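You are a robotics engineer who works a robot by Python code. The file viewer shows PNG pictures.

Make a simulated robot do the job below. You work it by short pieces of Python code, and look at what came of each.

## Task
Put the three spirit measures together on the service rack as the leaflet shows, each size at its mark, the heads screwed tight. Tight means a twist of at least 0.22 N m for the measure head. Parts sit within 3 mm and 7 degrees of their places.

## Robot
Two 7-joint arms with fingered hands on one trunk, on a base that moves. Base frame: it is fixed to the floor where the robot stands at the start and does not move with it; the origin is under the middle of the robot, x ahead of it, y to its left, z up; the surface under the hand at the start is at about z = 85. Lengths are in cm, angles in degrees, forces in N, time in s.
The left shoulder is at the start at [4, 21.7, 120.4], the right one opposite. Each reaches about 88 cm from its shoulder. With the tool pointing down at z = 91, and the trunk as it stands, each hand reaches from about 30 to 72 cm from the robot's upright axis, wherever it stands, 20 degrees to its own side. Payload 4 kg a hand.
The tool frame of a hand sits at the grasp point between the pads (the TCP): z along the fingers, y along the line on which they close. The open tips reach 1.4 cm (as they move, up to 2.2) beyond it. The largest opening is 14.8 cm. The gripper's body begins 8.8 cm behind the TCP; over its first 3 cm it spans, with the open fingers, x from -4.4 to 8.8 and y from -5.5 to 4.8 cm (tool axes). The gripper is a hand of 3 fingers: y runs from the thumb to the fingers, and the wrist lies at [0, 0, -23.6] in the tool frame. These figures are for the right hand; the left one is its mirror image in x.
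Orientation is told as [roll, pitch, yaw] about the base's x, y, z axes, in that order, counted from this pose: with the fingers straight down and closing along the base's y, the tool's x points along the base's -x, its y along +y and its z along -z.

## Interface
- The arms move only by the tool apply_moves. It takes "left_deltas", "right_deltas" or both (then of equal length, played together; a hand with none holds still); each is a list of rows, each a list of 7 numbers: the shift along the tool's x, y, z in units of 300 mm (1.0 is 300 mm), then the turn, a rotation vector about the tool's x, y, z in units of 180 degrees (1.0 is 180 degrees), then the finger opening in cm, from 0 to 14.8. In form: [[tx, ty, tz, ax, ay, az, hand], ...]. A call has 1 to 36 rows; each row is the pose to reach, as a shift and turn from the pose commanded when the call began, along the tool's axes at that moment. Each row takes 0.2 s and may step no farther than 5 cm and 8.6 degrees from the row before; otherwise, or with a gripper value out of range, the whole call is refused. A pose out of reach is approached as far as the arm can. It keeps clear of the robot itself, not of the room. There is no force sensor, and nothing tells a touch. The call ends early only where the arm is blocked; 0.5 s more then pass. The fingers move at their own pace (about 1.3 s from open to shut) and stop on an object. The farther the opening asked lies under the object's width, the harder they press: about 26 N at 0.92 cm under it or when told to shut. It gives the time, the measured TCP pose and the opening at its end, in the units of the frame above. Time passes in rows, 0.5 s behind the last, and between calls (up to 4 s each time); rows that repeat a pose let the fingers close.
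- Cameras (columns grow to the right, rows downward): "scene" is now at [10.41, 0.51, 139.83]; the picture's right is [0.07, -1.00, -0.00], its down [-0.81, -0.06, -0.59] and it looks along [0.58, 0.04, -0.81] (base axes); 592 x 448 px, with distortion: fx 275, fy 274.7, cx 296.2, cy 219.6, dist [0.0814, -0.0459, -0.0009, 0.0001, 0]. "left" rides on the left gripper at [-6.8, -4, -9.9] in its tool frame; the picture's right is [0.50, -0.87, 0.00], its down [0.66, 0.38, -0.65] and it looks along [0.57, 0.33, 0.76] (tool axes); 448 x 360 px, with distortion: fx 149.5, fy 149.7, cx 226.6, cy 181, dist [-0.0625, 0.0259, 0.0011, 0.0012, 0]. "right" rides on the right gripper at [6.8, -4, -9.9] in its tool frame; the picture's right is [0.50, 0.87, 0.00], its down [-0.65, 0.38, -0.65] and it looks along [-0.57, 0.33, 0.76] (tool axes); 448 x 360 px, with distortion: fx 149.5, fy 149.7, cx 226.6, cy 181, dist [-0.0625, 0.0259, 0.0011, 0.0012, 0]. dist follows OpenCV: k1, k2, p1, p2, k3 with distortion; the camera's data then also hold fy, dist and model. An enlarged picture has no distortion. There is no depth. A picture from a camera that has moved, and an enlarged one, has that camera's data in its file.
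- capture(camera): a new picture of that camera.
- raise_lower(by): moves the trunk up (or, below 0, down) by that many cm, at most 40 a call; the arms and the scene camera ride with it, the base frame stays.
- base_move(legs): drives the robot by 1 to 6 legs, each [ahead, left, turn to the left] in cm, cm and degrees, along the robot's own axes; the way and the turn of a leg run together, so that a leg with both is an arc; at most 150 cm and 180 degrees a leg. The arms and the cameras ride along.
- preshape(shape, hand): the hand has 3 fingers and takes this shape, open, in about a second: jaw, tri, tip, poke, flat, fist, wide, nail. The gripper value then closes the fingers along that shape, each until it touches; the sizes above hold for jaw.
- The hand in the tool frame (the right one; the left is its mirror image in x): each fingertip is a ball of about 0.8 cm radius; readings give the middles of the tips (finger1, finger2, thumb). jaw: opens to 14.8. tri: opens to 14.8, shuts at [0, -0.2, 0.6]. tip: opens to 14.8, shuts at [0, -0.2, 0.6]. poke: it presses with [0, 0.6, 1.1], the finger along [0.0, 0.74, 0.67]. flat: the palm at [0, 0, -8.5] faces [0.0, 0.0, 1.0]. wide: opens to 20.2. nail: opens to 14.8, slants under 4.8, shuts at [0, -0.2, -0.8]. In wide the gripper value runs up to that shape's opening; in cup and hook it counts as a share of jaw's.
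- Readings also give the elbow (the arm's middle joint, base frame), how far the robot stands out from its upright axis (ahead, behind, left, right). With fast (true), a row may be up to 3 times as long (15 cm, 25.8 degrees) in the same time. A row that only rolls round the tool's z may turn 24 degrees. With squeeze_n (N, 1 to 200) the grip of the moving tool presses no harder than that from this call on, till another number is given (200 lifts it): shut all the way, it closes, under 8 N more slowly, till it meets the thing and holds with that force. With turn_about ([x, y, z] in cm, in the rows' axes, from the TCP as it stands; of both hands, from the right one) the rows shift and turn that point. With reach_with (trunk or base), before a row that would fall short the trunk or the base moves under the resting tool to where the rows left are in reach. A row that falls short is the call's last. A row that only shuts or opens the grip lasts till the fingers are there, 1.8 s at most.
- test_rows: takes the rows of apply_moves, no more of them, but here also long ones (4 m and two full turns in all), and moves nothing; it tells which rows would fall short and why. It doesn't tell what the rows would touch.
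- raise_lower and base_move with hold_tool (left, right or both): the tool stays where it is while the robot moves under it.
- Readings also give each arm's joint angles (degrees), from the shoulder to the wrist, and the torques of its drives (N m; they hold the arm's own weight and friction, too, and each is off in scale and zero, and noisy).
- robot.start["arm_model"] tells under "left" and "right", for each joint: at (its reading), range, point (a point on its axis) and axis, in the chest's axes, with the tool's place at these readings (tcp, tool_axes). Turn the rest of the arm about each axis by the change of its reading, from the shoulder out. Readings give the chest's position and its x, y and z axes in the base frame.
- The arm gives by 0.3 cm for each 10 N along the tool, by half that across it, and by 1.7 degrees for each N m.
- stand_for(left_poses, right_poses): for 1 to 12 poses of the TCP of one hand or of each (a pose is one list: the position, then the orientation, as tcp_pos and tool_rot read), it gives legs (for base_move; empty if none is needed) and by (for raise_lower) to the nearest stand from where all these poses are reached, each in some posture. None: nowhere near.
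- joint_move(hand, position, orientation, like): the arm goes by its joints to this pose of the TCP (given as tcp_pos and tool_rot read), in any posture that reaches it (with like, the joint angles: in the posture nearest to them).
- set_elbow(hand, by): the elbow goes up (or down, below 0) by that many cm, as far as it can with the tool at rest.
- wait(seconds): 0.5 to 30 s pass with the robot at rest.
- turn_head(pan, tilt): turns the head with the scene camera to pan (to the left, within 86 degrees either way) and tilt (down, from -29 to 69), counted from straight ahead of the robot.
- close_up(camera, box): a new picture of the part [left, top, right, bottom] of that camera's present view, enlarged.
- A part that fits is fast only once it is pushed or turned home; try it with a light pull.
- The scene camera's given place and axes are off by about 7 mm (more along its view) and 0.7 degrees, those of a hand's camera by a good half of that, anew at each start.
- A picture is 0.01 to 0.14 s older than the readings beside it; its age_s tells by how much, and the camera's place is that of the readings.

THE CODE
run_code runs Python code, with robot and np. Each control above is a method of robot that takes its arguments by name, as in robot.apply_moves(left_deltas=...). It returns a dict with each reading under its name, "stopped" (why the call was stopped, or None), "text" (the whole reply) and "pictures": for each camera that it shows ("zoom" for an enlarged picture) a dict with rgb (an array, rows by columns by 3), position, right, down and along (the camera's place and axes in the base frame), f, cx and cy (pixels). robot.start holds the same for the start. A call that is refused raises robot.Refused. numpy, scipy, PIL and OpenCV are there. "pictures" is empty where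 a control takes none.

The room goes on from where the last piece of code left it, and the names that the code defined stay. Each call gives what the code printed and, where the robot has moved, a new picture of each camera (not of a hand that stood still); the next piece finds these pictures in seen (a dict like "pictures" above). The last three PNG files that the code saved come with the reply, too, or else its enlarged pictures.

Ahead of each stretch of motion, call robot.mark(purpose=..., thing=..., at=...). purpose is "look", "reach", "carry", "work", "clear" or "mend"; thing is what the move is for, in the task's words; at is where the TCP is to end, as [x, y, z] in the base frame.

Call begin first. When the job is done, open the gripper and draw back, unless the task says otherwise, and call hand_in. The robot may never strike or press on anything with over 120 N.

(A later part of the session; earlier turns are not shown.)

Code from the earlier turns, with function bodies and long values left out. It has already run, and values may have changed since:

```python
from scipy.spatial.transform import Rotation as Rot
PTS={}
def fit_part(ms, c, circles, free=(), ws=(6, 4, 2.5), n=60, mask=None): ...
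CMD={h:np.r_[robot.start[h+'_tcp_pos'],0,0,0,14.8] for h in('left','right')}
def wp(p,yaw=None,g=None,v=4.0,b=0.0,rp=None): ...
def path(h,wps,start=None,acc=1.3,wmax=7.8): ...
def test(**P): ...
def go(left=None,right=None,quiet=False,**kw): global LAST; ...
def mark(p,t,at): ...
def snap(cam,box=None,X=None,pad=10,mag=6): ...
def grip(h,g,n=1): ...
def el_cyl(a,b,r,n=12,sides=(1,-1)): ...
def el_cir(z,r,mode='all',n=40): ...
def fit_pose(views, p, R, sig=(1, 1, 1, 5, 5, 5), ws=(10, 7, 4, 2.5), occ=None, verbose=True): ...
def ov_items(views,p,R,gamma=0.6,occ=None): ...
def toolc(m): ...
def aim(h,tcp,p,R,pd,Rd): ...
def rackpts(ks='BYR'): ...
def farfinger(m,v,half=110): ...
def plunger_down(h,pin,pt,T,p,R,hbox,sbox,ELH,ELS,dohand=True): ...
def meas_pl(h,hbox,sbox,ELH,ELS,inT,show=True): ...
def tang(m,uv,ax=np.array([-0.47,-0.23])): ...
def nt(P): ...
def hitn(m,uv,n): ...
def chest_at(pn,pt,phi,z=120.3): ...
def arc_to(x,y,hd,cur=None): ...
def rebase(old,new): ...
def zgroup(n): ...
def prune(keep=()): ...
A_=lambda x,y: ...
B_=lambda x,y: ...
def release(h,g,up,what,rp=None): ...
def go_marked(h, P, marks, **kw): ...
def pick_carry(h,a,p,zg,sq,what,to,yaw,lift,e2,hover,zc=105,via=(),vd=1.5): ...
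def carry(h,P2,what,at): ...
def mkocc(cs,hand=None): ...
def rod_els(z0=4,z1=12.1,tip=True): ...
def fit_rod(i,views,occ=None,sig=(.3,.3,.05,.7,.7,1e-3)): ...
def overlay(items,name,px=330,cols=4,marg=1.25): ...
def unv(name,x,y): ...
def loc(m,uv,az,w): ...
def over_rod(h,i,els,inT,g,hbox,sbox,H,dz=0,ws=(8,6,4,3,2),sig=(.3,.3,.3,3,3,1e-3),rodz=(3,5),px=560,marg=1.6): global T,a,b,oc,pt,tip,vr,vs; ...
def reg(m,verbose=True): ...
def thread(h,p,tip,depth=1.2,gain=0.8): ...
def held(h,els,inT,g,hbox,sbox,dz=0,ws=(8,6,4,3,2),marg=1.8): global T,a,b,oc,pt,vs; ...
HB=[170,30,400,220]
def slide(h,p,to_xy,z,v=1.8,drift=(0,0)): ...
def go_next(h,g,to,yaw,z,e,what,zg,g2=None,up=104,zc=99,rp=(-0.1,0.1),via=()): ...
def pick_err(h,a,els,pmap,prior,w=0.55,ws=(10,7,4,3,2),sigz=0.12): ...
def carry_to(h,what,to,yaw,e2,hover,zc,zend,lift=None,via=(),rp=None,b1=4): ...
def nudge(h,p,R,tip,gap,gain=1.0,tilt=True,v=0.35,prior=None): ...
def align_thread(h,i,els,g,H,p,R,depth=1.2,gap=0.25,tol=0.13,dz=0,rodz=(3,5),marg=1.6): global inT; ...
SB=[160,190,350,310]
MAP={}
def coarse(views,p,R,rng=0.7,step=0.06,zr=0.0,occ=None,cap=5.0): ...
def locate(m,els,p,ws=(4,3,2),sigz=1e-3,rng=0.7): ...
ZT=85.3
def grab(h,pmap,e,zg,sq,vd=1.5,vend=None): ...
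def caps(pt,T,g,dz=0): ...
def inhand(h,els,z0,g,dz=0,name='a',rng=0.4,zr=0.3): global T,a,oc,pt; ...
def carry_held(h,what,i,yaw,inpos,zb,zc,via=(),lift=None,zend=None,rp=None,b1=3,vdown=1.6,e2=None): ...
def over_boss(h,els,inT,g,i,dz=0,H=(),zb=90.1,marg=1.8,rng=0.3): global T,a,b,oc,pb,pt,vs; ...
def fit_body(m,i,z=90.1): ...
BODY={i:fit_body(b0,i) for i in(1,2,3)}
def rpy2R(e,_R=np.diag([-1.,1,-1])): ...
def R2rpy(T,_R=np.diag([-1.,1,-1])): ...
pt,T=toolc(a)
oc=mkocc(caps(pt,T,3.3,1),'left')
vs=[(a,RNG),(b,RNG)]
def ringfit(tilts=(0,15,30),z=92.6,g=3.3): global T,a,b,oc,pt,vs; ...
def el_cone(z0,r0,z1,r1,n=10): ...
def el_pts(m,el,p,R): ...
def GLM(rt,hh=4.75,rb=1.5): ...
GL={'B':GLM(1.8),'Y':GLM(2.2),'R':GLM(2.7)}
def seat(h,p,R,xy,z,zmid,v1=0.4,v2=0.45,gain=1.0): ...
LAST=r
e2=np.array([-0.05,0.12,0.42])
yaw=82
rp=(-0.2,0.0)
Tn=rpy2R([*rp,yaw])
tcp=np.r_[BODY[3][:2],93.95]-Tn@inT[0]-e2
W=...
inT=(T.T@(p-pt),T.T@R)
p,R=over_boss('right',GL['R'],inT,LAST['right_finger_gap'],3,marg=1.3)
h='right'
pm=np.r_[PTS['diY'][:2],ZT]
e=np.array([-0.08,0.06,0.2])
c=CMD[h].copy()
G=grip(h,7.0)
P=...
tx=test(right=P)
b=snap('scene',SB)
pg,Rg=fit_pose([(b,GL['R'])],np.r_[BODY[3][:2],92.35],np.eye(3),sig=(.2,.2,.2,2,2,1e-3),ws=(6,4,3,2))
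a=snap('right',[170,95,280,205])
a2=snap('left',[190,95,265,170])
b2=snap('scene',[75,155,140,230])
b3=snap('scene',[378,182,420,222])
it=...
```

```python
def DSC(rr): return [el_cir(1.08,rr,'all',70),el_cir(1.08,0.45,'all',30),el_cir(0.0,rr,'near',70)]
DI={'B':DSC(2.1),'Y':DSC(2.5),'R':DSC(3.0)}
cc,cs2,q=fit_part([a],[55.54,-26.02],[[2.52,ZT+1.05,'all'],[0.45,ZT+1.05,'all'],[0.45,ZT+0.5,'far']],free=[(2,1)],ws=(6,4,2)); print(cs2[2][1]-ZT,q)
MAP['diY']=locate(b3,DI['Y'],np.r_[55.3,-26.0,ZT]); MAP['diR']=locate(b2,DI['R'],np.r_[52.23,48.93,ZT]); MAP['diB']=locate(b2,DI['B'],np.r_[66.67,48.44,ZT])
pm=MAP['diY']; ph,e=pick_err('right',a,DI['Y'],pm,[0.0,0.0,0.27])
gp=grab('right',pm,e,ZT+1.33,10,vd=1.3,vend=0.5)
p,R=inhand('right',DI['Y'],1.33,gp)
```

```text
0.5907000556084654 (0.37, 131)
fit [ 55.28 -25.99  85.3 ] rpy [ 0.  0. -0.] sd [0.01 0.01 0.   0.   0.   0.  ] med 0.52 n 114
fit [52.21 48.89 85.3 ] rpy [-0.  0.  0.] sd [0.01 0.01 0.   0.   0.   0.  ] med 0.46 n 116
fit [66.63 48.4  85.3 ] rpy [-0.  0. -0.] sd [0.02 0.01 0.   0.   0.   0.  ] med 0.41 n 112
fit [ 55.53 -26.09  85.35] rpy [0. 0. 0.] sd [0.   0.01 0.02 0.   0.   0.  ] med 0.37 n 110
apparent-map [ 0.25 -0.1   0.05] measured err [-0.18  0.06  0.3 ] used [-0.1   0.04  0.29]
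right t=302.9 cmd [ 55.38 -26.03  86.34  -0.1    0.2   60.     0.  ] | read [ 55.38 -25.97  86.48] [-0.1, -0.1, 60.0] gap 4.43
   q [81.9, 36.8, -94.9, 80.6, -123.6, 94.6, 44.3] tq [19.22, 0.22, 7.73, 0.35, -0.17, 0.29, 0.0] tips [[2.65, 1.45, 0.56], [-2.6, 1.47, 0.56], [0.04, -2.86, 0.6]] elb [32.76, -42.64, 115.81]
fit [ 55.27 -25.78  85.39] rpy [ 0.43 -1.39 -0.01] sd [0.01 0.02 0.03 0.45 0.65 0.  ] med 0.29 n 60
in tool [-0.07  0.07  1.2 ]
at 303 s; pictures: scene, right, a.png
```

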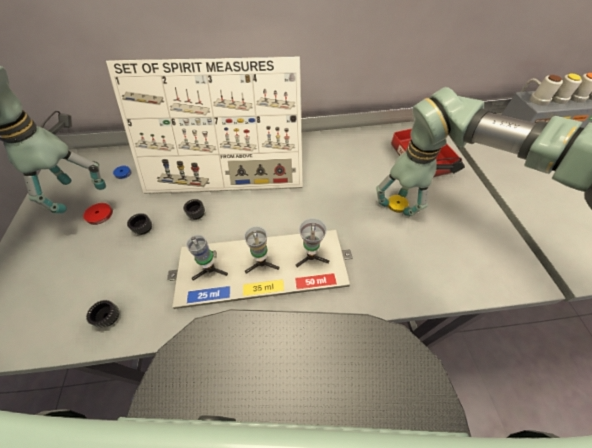

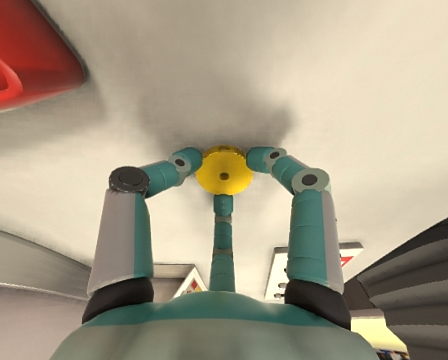

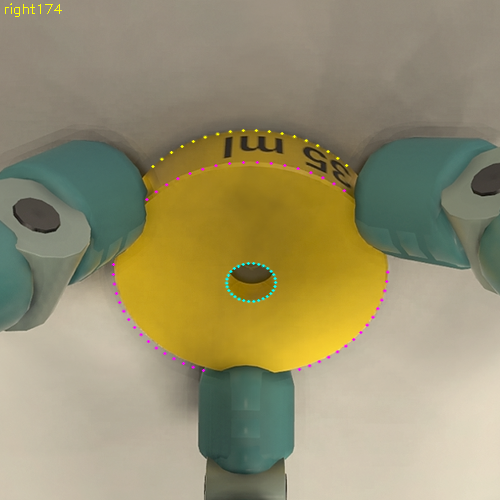

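```python
h='right'; c=CMD[h].copy()
mark('carry','yellow disc onto the 35 ml glass',[38.15,7.6,97.9])
go(right=path(h,[wp(c[:3]+[0,0,2.5],v=0.9)]))
p,R=inhand('right',DI['Y'],1.25,LAST['right_finger_gap']); print(R2rpy(T))
```

```text
right t=304.2 cmd [ 55.38 -26.03  88.84  -0.1    0.2   60.     0.  ] | read [ 55.34 -26.3   89.02] [-0.2, -0.1, 60.0] gap 4.43
   q [84.6, 37.5, -95.0, 81.7, -122.8, 97.1, 43.2] tq [19.93, -0.13, 7.64, -0.13, -0.08, 0.39, -0.06] tips [[2.65, 1.45, 0.56], [-2.6, 1.47, 0.56], [-0.01, -2.89, 0.53]] elb [32.84, -42.67, 117.38]
fit [ 55.4  -25.96  87.82] rpy [-0.84 -0.07  0.  ] sd [0.01 0.02 0.02 0.43 0.38 0.  ] med 0.27 n 68
in tool [-0.06  0.1   1.27]
[-0.07 -0.02 59.99]
at 304 s; pictures: scene, right, a.png
```

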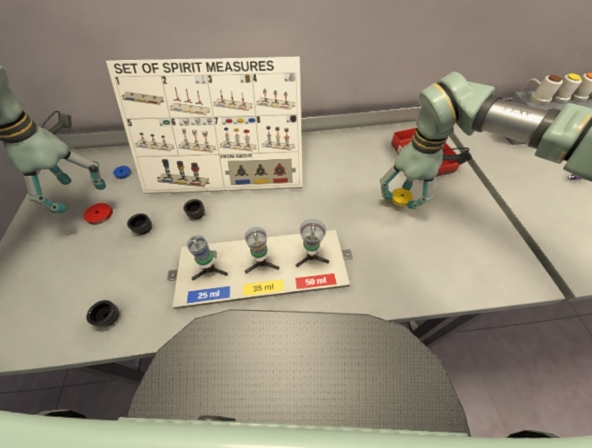

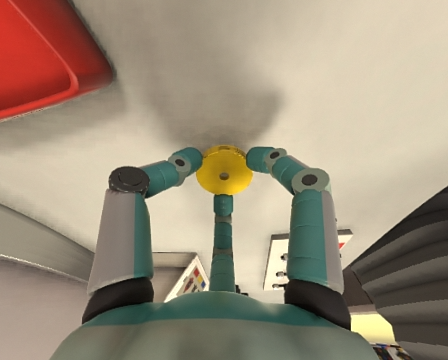

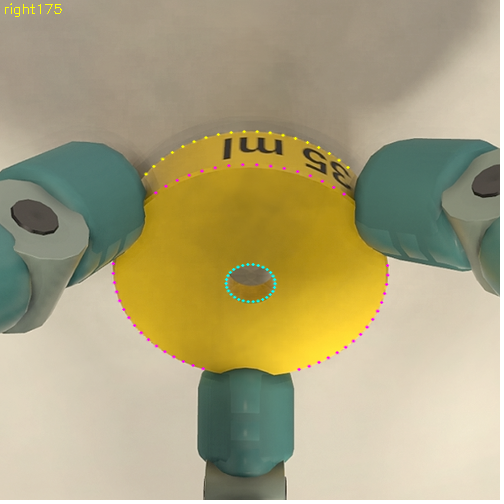

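```python
b=snap('scene',SB); reg(b)
TIPE=[el_cir(12.4,.3,'all',24),el_cyl([0,0,10.9],[0,0,12.2],.395,10)]
def fit_tips(b,ids=(1,2,3),keys={1:'B',2:'Y',3:'R'},glass=True):
    it=[]
    for i in ids:
        p0=coarse([(b,TIPE)],np.r_[PTS[f't{i}'][:2],86.42],np.eye(3),0.25,0.04)
        p1,_=fit_pose([(b,TIPE)],p0,np.eye(3),sig=(.3,.3,1e-3,1e-3,1e-3,1e-3),ws=(3,2),verbose=False)
        o_=ov_items([(b,TIPE)],p1,np.eye(3),0.9)[0]; s=f'S{i} tip {p1[:2]} was {PTS[f"t{i}"][:2]}'
        PTS[f't{i}']=np.r_[p1[:2],98.82]
        if glass:
            el=GL[keys[i]][:2]; p2,_=fit_pose([(b,el)],np.r_[BODY[i][:2],92.37],np.eye(3),sig=(.3,.3,1e-3,1e-3,1e-3,1e-3),ws=(6,4,3,2),verbose=False)
            s+=f' rim {p2[:2]} off {p2[:2]-p1[:2]}'; RIM[i]=p2; o_=(o_[0],o_[1],o_[2]+ov_items([(b,el)],p2,np.eye(3),0.9)[0][2],o_[3])
        print(s); it.append(o_)
    overlay(it,'a',px=450,cols=3,marg=1.2)
RIM={}; fit_tips(b)
```

```text
scene176 12 marks; shift [ 0.  0. -0.] turn [ 0.  0. -0.] rms 0.18 []
S1 tip [36.71 18.47] was [36.7  18.42] rim [36.74 18.42] off [ 0.03 -0.06]
S2 tip [38.13  7.6 ] was [38.16  7.62] rim [38.03  7.53] off [-0.1  -0.07]
S3 tip [39.61 -3.28] was [39.57 -3.32] rim [39.64 -3.24] off [0.04 0.04]
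at 304 s; pictures: a.png
```

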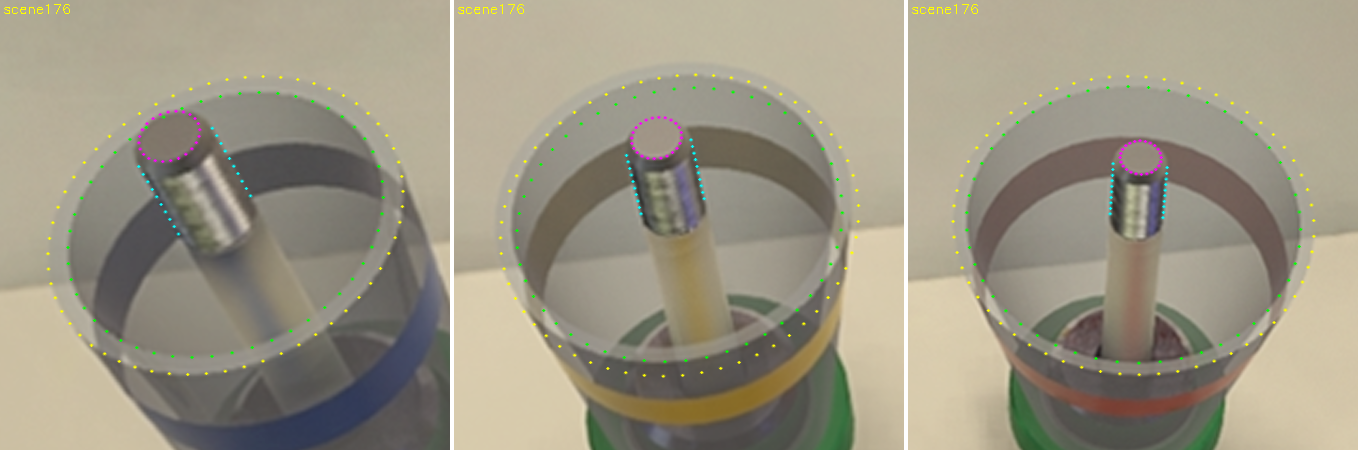

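```python
RIM[2]=fit_pose([(b,GL['Y'][:2])],np.r_[38.21,7.62,92.37],np.eye(3),sig=(.3,.3,1e-3,1e-3,1e-3,1e-3),ws=(3,2))[0]
h='right'; inT=(T.T@(p-pt),T.T@R); c=CMD[h].copy(); e2=np.array([-0.05,0.1,0.52]); yaw=102; rp=(-0.1,0.1)
Tn=rpy2R([*rp,yaw]); tcp=np.r_[PTS['t2'][:2],98.75]-Tn@inT[0]-e2
W=[wp([c[0]-2,c[1]+3,102.3],v=3,b=7),wp([44,-2,102.3],yaw=90,b=6),wp([tcp[0],tcp[1],101.9],yaw=yaw,rp=rp,b=1.0),wp(tcp,v=1.0)]
P=path(h,W); print(len(P))
carry(h,P,'yellow disc onto the 35 ml glass',[tcp[0],tcp[1],97.8])
def over_tip(h,els,inT,g,i,dz=0,marg=1.4,rng=0.2,extra=None,sig=(.3,.3,.3,3,3,1e-3)):
    global a,b,pt,T,oc,vs
    a=snap(h,HB); b=snap('scene',SB); reg(a); reg(b); pt,T=toolc(a); oc=mkocc(caps(pt,T,g,dz),h); vs=[(a,els),(b,els)]
    Ri=T@inT[1]; p=coarse(vs,pt+T@inT[0],Ri,rng,zr=0.2,occ=oc); p,R=fit_pose(vs,p,Ri,sig=sig,ws=(4,3,2),occ=oc)
    print('off tip',p-PTS[f't{i}'],'in tool',T.T@(p-pt),'true-cmd',pt-CMD[h][:3],'tool',R2rpy(T))
    overlay(ov_items(vs,p,R,0.7,oc),'a',px=600,cols=2,marg=marg); return p,R
p,R=over_tip(h,DI['Y'],inT,LAST['right_finger_gap'],2)
```

```text
fit [38.22  7.62 92.37] rpy [-0.  0.  0.] sd [0.01 0.01 0.   0.   0.   0.  ] med 0.09 n 103
17
right t=308.3 cmd [ 38.29   7.46  99.5   -0.1    0.1  102.     0.  ] | read [ 38.39   7.44 100.09] [0.0, -0.5, 101.9] gap 4.27
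   q [95.4, 1.6, -89.6, 102.2, -119.4, 107.9, 52.4] tq [17.06, -0.21, 8.13, -0.54, -0.2, 0.26, -0.02] tips [[2.65, 1.45, 0.56], [-2.55, 1.43, 0.56], [-0.07, -2.91, 0.58]] elb [39.37, -21.2, 124.08]
right177 3 marks; shift [0.04 0.01 0.01] turn [ 0.   -0.01 -0.01] rms 0.08 []
scene178 12 marks; shift [ 0. -0. -0.] turn [-0. -0. -0.] rms 0.19 []
fit [38.34  7.55 98.76] rpy [ 1.18  0.06 41.99] sd [0.01 0.01 0.01 0.29 0.26 0.  ] med 0.3 n 152
off tip [ 0.21 -0.06 -0.06] in tool [-0.07  0.05  1.31] true-cmd [0.12 0.02 0.56] tool [  0.08  -0.45 101.99]
at 308 s; pictures: scene, right, a.png
```

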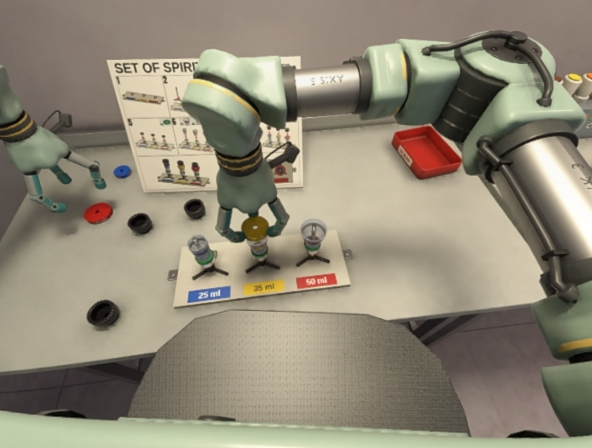

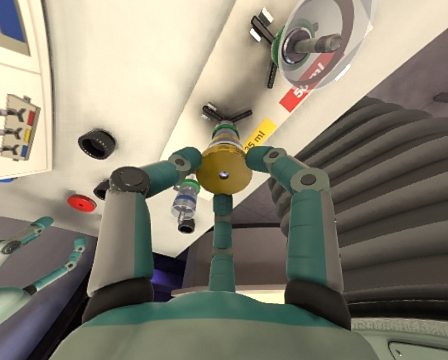

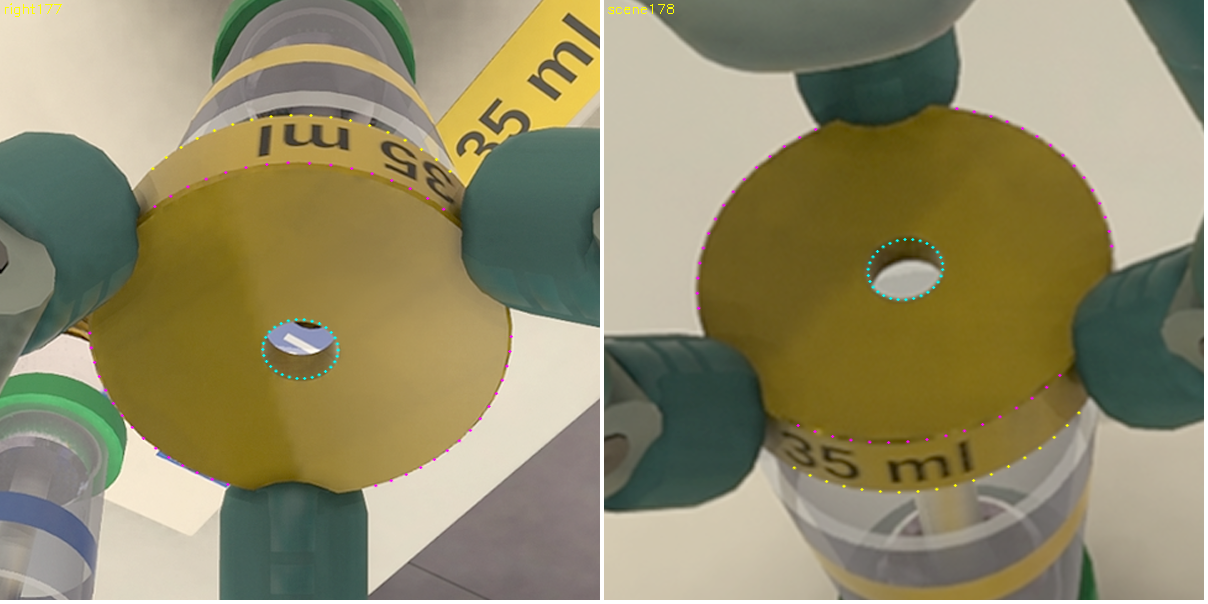

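```python
def shift(h,p,R,xy,z,gain=1.0,v=0.35,level=1.0):
    rv=np.cross(R[:,2],[0,0,1.])*level; dR=Rot.from_rotvec(rv).as_matrix()
    pos,e=aim(h,pt,p,R,np.r_[p[:2]+gain*(np.array(xy[:2])-p[:2]),z],dR@R); dz=CMD[h][2]-pos[2]
    go(**{h:path(h,[wp(pos+[0,0,0.5*dz],yaw=e[2],rp=e[:2],v=v,b=0.05),wp(pos,v=v)])})
inT=(T.T@(p-pt),T.T@R)
shift('right',p,R,PTS['t2'],98.42,gain=0.8)
p,R=over_tip(h,DI['Y'],inT,LAST['right_finger_gap'],2,marg=1.2)
```

```text
right t=309.2 cmd [ 38.11   7.53  99.17  -0.75   1.09 101.99   0.  ] | read [38.29  7.44 99.76] [-0.8, 0.7, 101.9] gap 4.27
   q [95.7, 0.7, -90.4, 102.6, -120.3, 108.2, 53.4] tq [17.07, -0.84, 7.81, -0.48, -0.18, 0.25, 0.03] tips [[2.61, 1.41, 0.6], [-2.6, 1.5, 0.6], [-0.07, -2.91, 0.58]] elb [39.19, -20.4, 124.1]
right179 4 marks; shift [ 0.01 -0.08 -0.  ] turn [-0.02 -0.    0.02] rms 0.11 []
scene180 12 marks; shift [-0.  0. -0.] turn [0.01 0.   0.  ] rms 0.2 []
fit [38.16  7.56 98.46] rpy [-0.55  0.01 41.97] sd [0.01 0.01 0.01 0.27 0.26 0.  ] med 0.35 n 155
off tip [ 0.03 -0.04 -0.36] in tool [-0.03  0.06  1.31] true-cmd [0.09 0.03 0.6 ] tool [ -0.79   0.83 101.96]
at 309 s; pictures: scene, right, a.png
```

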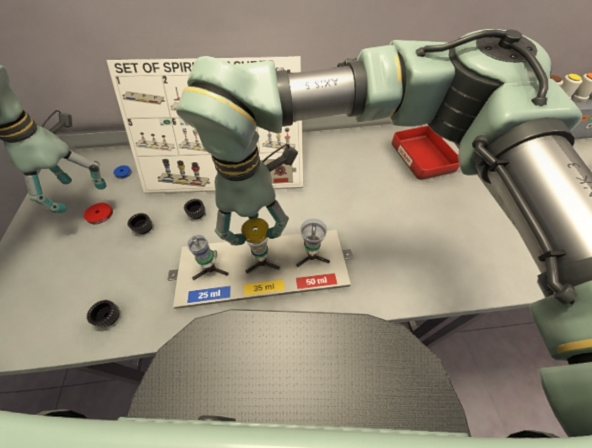

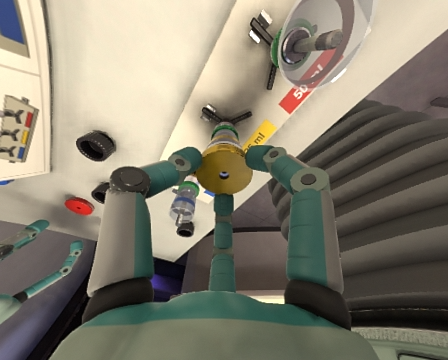

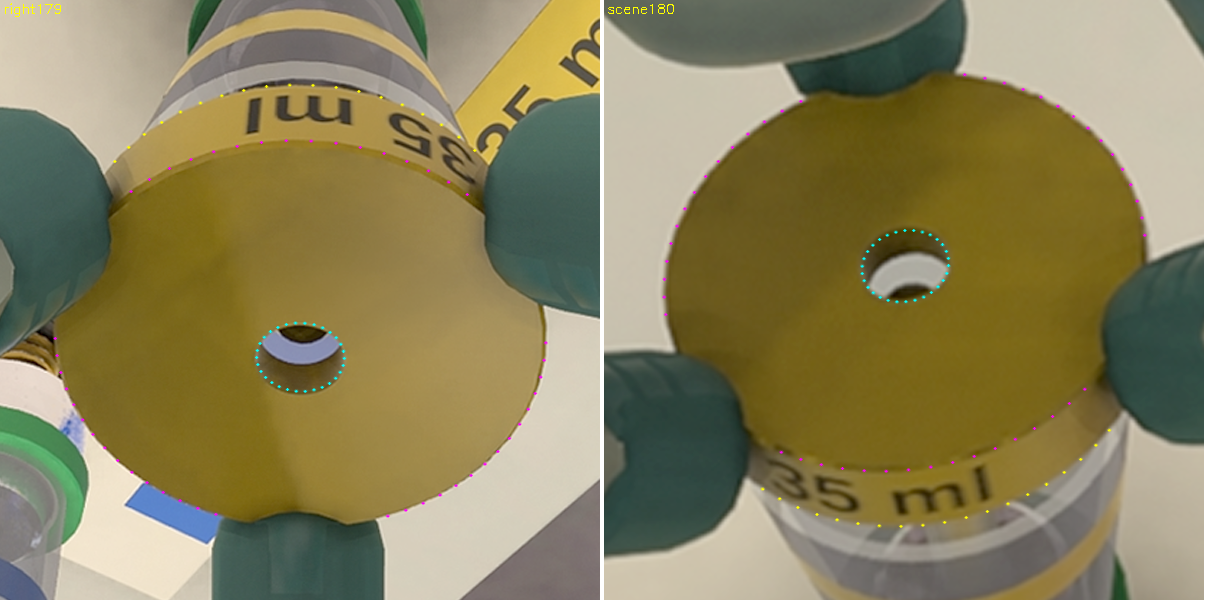

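```python
inT=(T.T@(p-pt),T.T@R); c=CMD[h].copy()
go(right=path(h,[wp(c[:3]+[-0.01,0.04,-0.7],v=0.3,b=0.1),wp(c[:3]+[0.0,0.05,-1.85],v=0.4)]))
p,R=over_tip(h,DI['Y'],inT,LAST['right_finger_gap'],2,marg=1.4,rng=0.25)
```

```text
right t=310.7 cmd [ 38.11   7.58  97.32  -0.75   1.09 101.99   0.  ] | read [38.2   7.73 98.04] [-0.8, 0.7, 101.9] gap 4.3
   q [93.8, 0.3, -91.7, 102.6, -121.7, 106.9, 54.4] tq [15.5, -1.96, 6.9, -0.58, -0.13, 0.03, -0.02] tips [[2.68, 1.51, 0.55], [-2.6, 1.27, 0.57], [-0.07, -2.91, 0.58]] elb [39.31, -20.07, 122.48]
right181 3 marks; shift [-0.03  0.06 -0.05] turn [ 0.01 -0.    0.03] rms 0.11 []
scene182 12 marks; shift [0. 0. 0.] turn [ 0.   -0.01 -0.  ] rms 0.23 []
fit [38.08  7.74 96.72] rpy [-0.16  0.56 41.88] sd [0.01 0.01 0.01 0.32 0.31 0.  ] med 0.4 n 128
off tip [-0.05  0.14 -2.1 ] in tool [-0.04  0.05  1.25] true-cmd [0.01 0.14 0.65] tool [ -0.85   0.72 101.86]
at 311 s; pictures: scene, right, a.png
```

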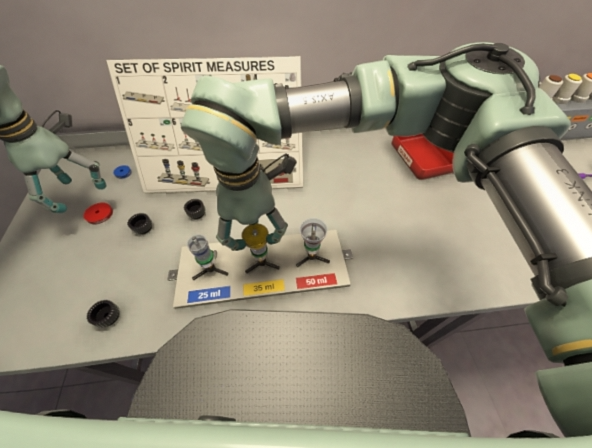

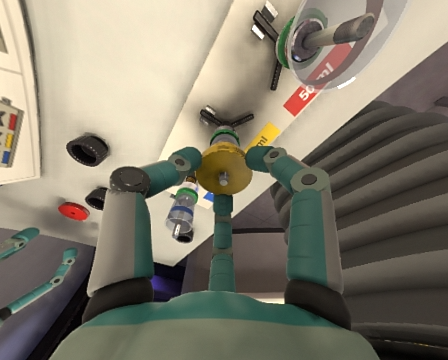

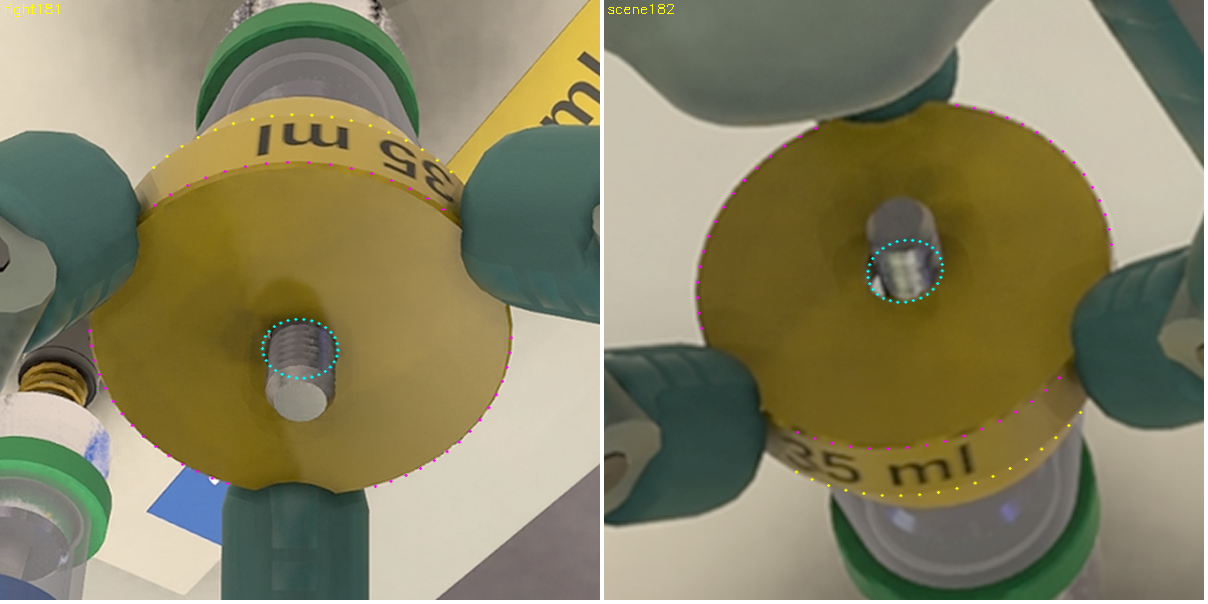

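```python
er_=[el_cir(0.66,1.75,'near',60),el_cir(0,1.75,'near',60)]
fit_pose([(a,er_),(b,er_)],np.r_[BODY[2][:2],91.65],np.eye(3),sig=(.3,.3,.3,1,1,1e-3),ws=(6,4,3,2))
c=CMD[h].copy(); P0=path(h,[wp(c[:3]+[0.02,-0.06,-0.18],v=0.3)]); go(right=P0,quiet=True)
mark('clear','yellow disc on the 35 ml glass',[42,-27,104])
G=grip(h,6.4); c=CMD[h].copy()
P=np.vstack([G,path(h,[wp([c[0],c[1],102.4],v=2.5,b=1.5),wp([41,-12,103.5],b=6),wp([42,-30,104],yaw=55,rp=(-0.1,0.1))],start=G[-1])])
tx=test(right=P); print(tx,len(P)); assert 'every row' in tx
go(right=P)
b=snap('scene',SB); reg(b)
pd_,Rd_=fit_pose([(b,DI['Y'])],np.r_[PTS['t2'][:2],96.55],np.eye(3),sig=(.06,.06,.3,3,3,1e-3),ws=(6,4,3,2))
fit_tips(b,(1,3)); overlay(ov_items([(b,DI['Y'])],pd_,Rd_,0.9),'b',px=700,cols=1,marg=2.6)
```

```text
fit [38.18  7.68 91.77] rpy [-0.14 -0.05  0.  ] sd [0.01 0.01 0.02 0.7  0.72 0.  ] med 0.23 n 81
every row is in reach
right fingertips at the last pose, as now bent (base frame): [[39.4, -31.4, 103.7], [42.3, -27.1, 103.8], [44.4, -31.7, 103.7]] 17
right t=316.2 cmd [ 42.  -30.  104.   -0.1   0.1  55.    6.4] | read [ 42.01 -29.96 104.21] [0.0, -0.1, 54.8] gap 6.35
   q [102.1, 57.0, -91.6, 115.0, -119.5, 116.3, 52.8] tq [14.71, -2.68, 7.42, -1.34, -0.24, 0.34, -0.08] tips [[3.57, 2.03, 0.59], [-3.57, 2.01, 0.68], [0.03, -4.06, 0.56]] elb [23.8, -51.6, 125.32]
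scene183 12 marks; shift [ 0. -0. -0.] turn [-0.  0. -0.] rms 0.16 []
fit [38.13  7.67 96.67] rpy [-0.14 -0.04  0.  ] sd [0.05 0.02 0.07 0.63 0.46 0.  ] med 0.2 n 103
S1 tip [36.71 18.47] was [36.71 18.47] rim [36.74 18.42] off [ 0.03 -0.06]
S3 tip [39.61 -3.28] was [39.61 -3.28] rim [39.65 -3.24] off [0.03 0.04]
at 316 s; pictures: scene, right, a.png, b.png
```

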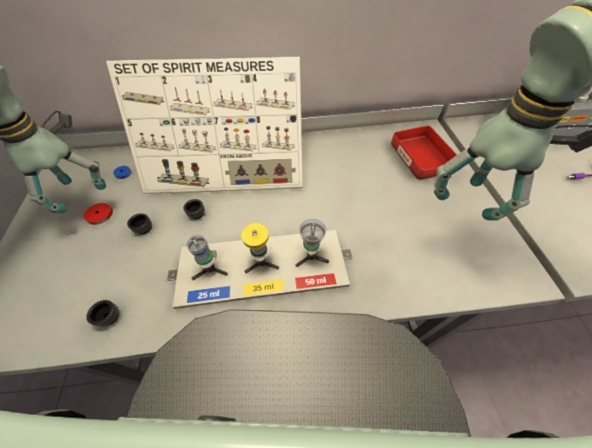

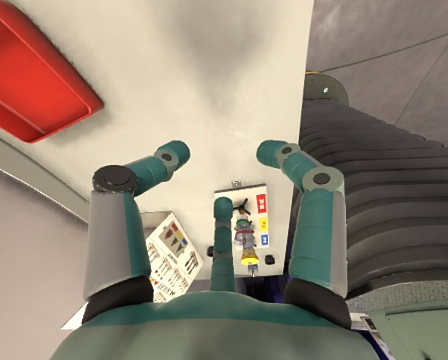

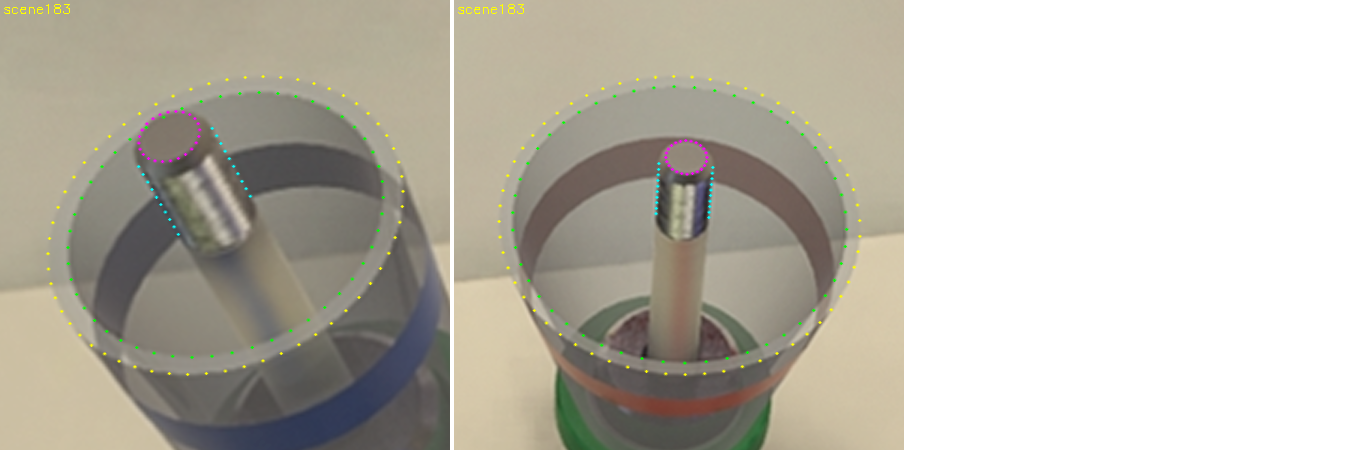

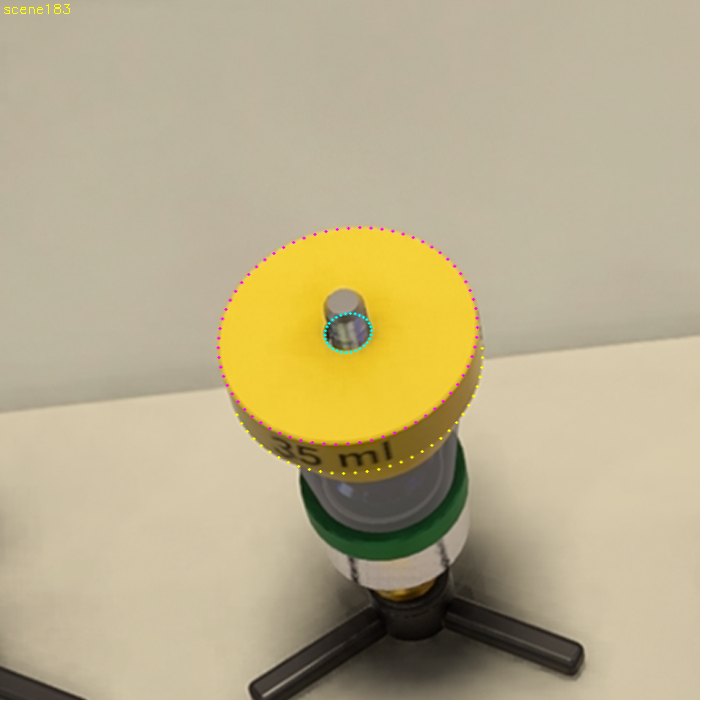

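```python
h='left'; pm=MAP['diR']; mark('reach','red 50 ml disc',[pm[0],pm[1],ZT+1.33])
a=snap('left',[190,95,265,170]); ph,e=pick_err(h,a,DI['R'],pm,[-0.15,0.08,0.2])
c=CMD[h]; P1=path(h,[wp(np.r_[pm[:2]-e[:2],90],g=7.4,v=2,b=0.5),wp(np.r_[pm[:2],ZT+2.0]-e,v=1.5,b=0.2),wp(np.r_[pm[:2],ZT+1.33]-e,v=0.5)]); G=P1[-1:].copy(); G[0,6]=0
tx=test(left=P1); assert 'every row' in tx,tx
go(left=np.vstack([P1,P1[-1:],G]),squeeze_n=10); gp=LAST['left_finger_gap']
p,R=inhand('left',DI['R'],1.3,gp)
```

```text
fit [52.18 48.95 85.38] rpy [ 0. -0.  0.] sd [0.01 0.01 0.02 0.   0.   0.  ] med 0.26 n 107
apparent-map [-0.02  0.06  0.08] measured err [-0.12  0.08  0.3 ] used [-0.14  0.08  0.25]
left t=319.5 cmd [52.34 48.81 86.38 -0.3  -0.25 19.    0.  ] | read [52.21 48.95 86.55] [-0.1, -0.1, 18.9] gap 5.42
   q [85.2, 61.4, -102.7, 71.5, -112.1, 86.8, -84.7] tq [9.89, 1.13, 6.15, 0.47, 0.04, 0.03, -0.01] tips [[-3.08, 1.84, 0.47], [2.98, 1.79, 0.57], [-0.04, -3.31, 0.49]] elb [25.18, 51.21, 117.91]
fit [52.15 49.09 85.25] rpy [-0.13 -0.89  0.  ] sd [0.02 0.01 0.02 0.25 0.3  0.  ] med 0.27 n 79
in tool [0.1  0.22 1.25]
at 320 s; pictures: scene, left, a.png
```

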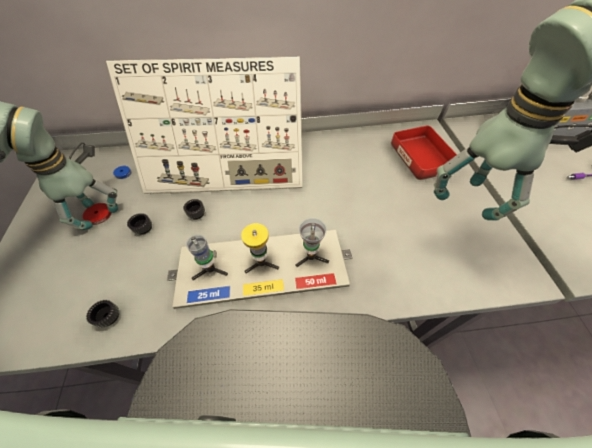

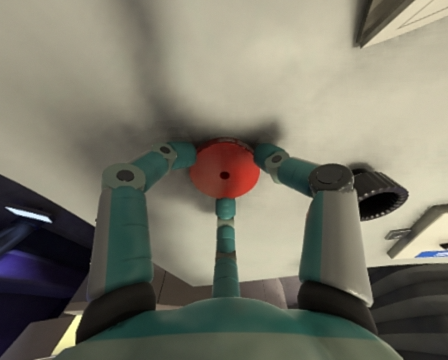

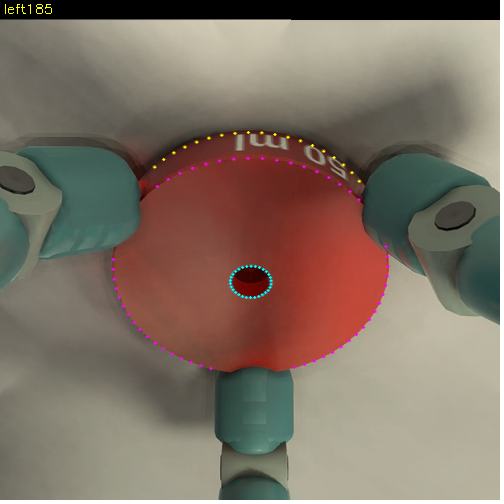

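```python
h='left'; inT=(T.T@(p-pt),T.T@R); c=CMD[h].copy(); e2=np.array([-0.12,0.0,0.1]); yaw=-38; rp=(-0.2,-0.2)
Tn=rpy2R([*rp,yaw]); tcp=np.r_[PTS['t3'][:2],98.75]-Tn@inT[0]-e2
W=[wp(c[:3]+[0,0,1.6],v=0.9),wp([c[0]-1.5,c[1]-8,102.3],v=3,b=8),wp([46,5,102.3],yaw=-28,b=6),wp([tcp[0],tcp[1],101.9],yaw=yaw,rp=rp,b=1.0),wp(tcp,v=1.0)]
P=path(h,W); print(len(P))
carry(h,P,'red disc onto the 50 ml glass',[tcp[0],tcp[1],97.9])
p,R=over_tip(h,DI['R'],inT,LAST['left_finger_gap'],3)
```

```text
23
left t=325.1 cmd [ 39.67  -3.51  99.9   -0.2   -0.2  -38.     0.  ] | read [39.72 -3.65 99.98] [-0.2, 0.0, -37.8] gap 5.42
   q [99.3, 11.2, -94.9, 108.4, -113.7, 101.1, -60.9] tq [11.62, 0.71, 6.82, 0.27, -0.02, -0.01, -0.03] tips [[-3.09, 1.77, 0.55], [2.99, 1.78, 0.51], [0.01, -3.34, 0.57]] elb [40.27, 24.35, 126.21]
left186 3 marks; shift [-0.21  0.02  0.05] turn [0.01 0.04 0.03] rms 0.21 []
scene187 12 marks; shift [ 0. -0.  0.] turn [-0. -0. -0.] rms 0.19 []
fit [39.66 -3.45 98.59] rpy [  0.03   0.95 -56.74] sd [0.01 0.01 0.01 0.19 0.26 0.  ] med 0.26 n 143
off tip [ 0.05 -0.17 -0.23] in tool [0.06 0.19 1.28] true-cmd [-0.07 -0.13 -0.03] tool [ -0.23  -0.03 -37.82]
at 325 s; pictures: scene, left, a.png
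```

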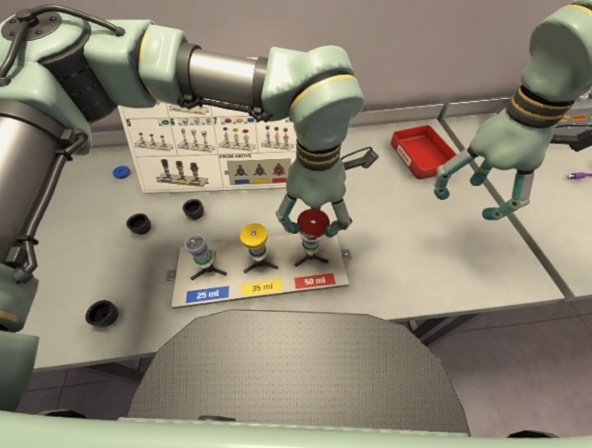

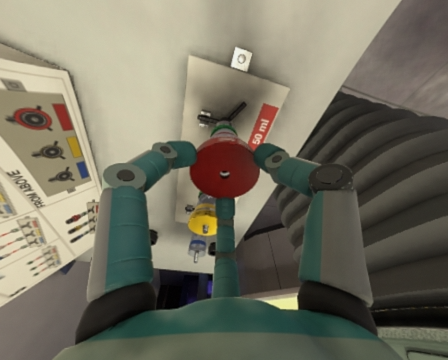

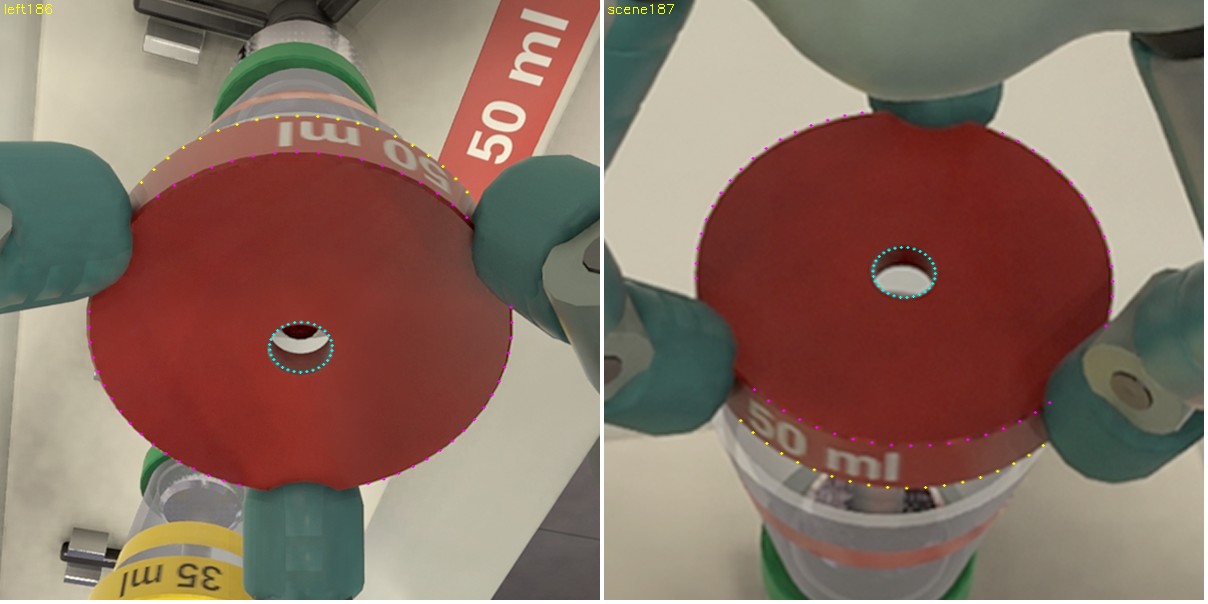

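```python
inT=(T.T@(p-pt),T.T@R)
shift('left',p,R,PTS['t3'],98.4,gain=0.85,level=0.7)
p,R=over_tip(h,DI['R'],inT,LAST['left_finger_gap'],3,marg=1.2)
```

```text
left t=326.0 cmd [ 39.62  -3.35  99.71  -0.44  -0.82 -38.     0.  ] | read [39.5  -3.27 99.82] [-0.3, -0.6, -37.9] gap 5.42
   q [99.2, 12.0, -94.9, 109.8, -114.2, 100.7, -60.1] tq [11.35, 0.39, 6.96, 0.17, -0.12, -0.1, 0.03] tips [[-2.98, 1.73, 0.56], [3.08, 1.65, 0.59], [0.01, -3.34, 0.57]] elb [40.26, 25.49, 126.12]
left188 3 marks; shift [-0.13 -0.01  0.01] turn [0.   0.03 0.02] rms 0.17 []
scene189 12 marks; shift [0. 0. 0.] turn [ 0. -0.  0.] rms 0.2 []
fit [39.53 -3.11 98.51] rpy [  0.24   0.05 -56.81] sd [0.01 0.01 0.01 0.2  0.25 0.  ] med 0.31 n 148
off tip [-0.08  0.17 -0.31] in tool [0.08 0.18 1.28] true-cmd [-0.14  0.06  0.08] tool [ -0.34  -0.57 -37.88]
at 326 s; pictures: scene, left, a.png
```

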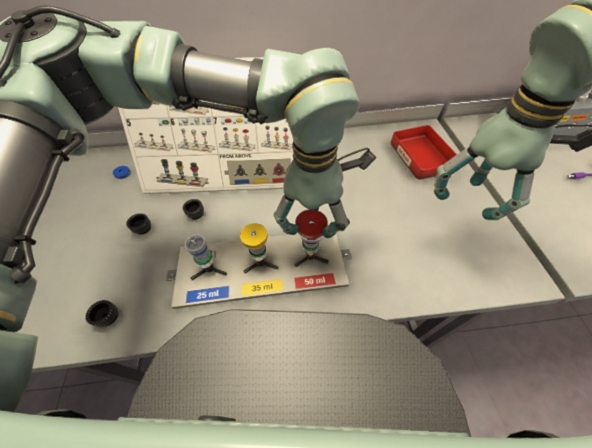

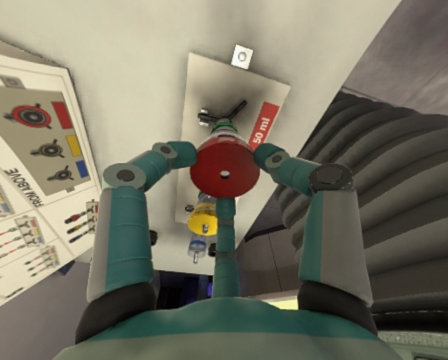

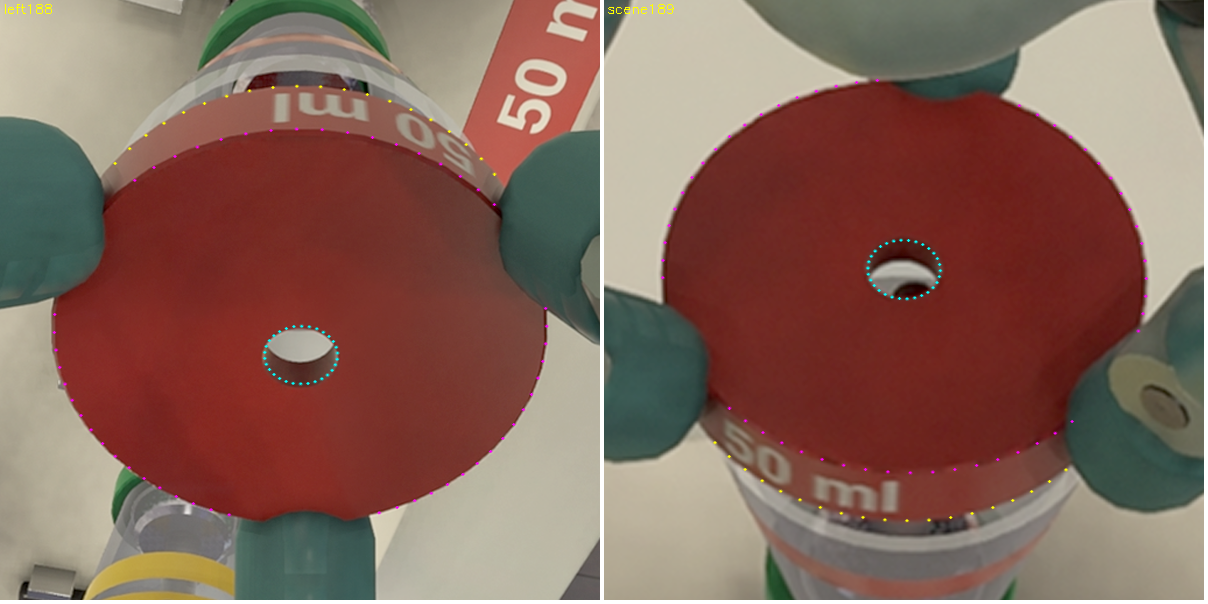

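```python
inT=(T.T@(p-pt),T.T@R)
shift('left',p,R,PTS['t3'],98.37,gain=0.5,level=0,v=0.2)
p,R=over_tip(h,DI['R'],inT,LAST['left_finger_gap'],3,marg=1.2)
```

```text
left t=326.7 cmd [ 39.66  -3.43  99.58  -0.44  -0.82 -38.     0.  ] | read [39.53 -3.44 99.64] [-0.3, -0.6, -37.9] gap 5.42
   q [99.0, 11.8, -95.0, 109.5, -114.4, 100.6, -60.0] tq [11.47, 0.03, 6.52, 0.03, -0.08, -0.05, 0.02] tips [[-2.98, 1.73, 0.56], [3.08, 1.65, 0.59], [0.01, -3.34, 0.57]] elb [40.38, 24.97, 125.87]
left190 3 marks; shift [-0.11 -0.01  0.09] turn [0.01 0.03 0.01] rms 0.17 []
scene191 12 marks; shift [0. 0. 0.] turn [ 0. -0.  0.] rms 0.18 []
fit [39.54 -3.25 98.4 ] rpy [  0.35  -0.19 -56.73] sd [0.01 0.01 0.01 0.19 0.23 0.  ] med 0.3 n 161
off tip [-0.08  0.03 -0.42] in tool [0.06 0.18 1.26] true-cmd [-0.19  0.02  0.08] tool [ -0.27  -0.67 -37.81]
at 327 s; pictures: scene, a.png
```

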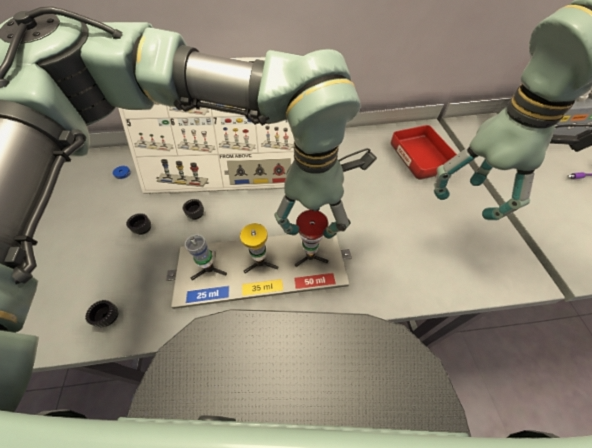

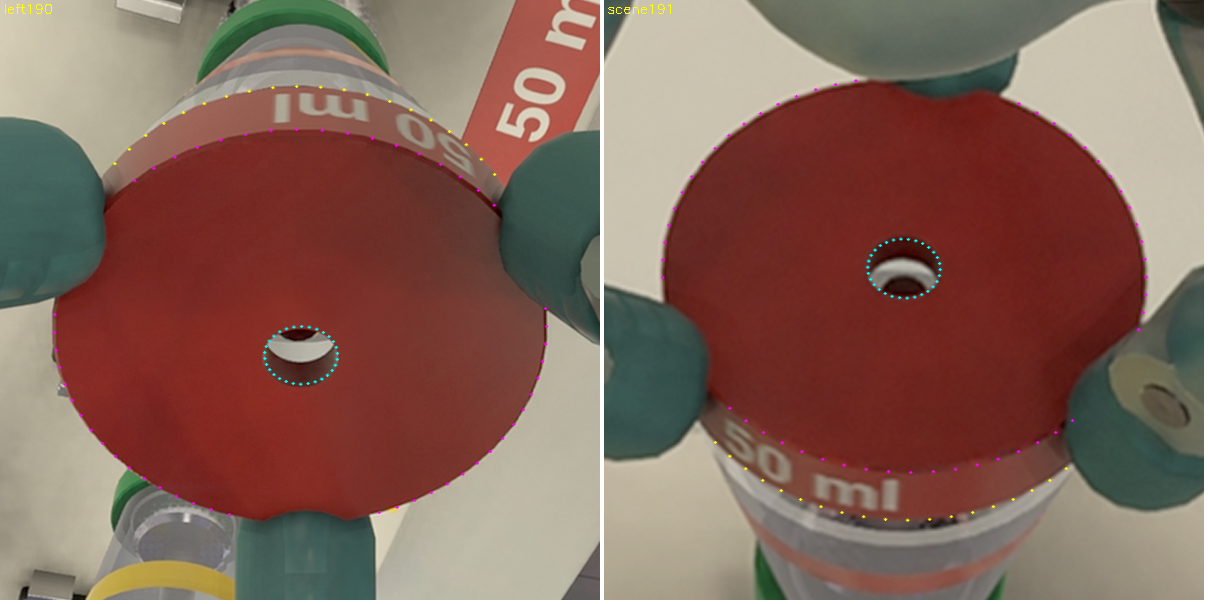

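```python
inT=(T.T@(p-pt),T.T@R); c=CMD[h].copy()
go(left=path(h,[wp(c[:3]+[0.06,-0.01,-0.6],v=0.3,b=0.1),wp(c[:3]+[0.07,-0.01,-1.8],v=0.4)]))
p,R=over_tip(h,DI['R'],inT,LAST['left_finger_gap'],3,marg=1.4,rng=0.25)
```

```text
left t=328.4 cmd [ 39.73  -3.44  97.78  -0.44  -0.82 -38.     0.  ] | read [39.64 -3.36 97.98] [-0.3, -0.6, -37.9] gap 5.43
   q [96.7, 11.7, -95.3, 109.5, -116.8, 100.5, -59.8] tq [10.67, 0.25, 6.19, 0.27, -0.23, -0.03, -0.06] tips [[-2.98, 1.73, 0.56], [2.96, 1.69, 0.52], [0.01, -3.34, 0.57]] elb [40.5, 24.69, 124.08]
left192 2 marks; shift [0.01 0.02 0.03] turn [0.01 0.   0.  ] rms 0.09 []
scene193 12 marks; shift [ 0. -0.  0.] turn [-0.   -0.01 -0.  ] rms 0.19 []
fit [39.63 -3.24 96.67] rpy [  0.32   0.54 -56.81] sd [0.01 0.01 0.01 0.2  0.25 0.  ] med 0.3 n 146
off tip [ 0.02  0.03 -2.15] in tool [0.1  0.19 1.25] true-cmd [-0.14  0.01  0.14] tool [ -0.33  -0.57 -37.89]
at 328 s; pictures: scene, left, a.png
```

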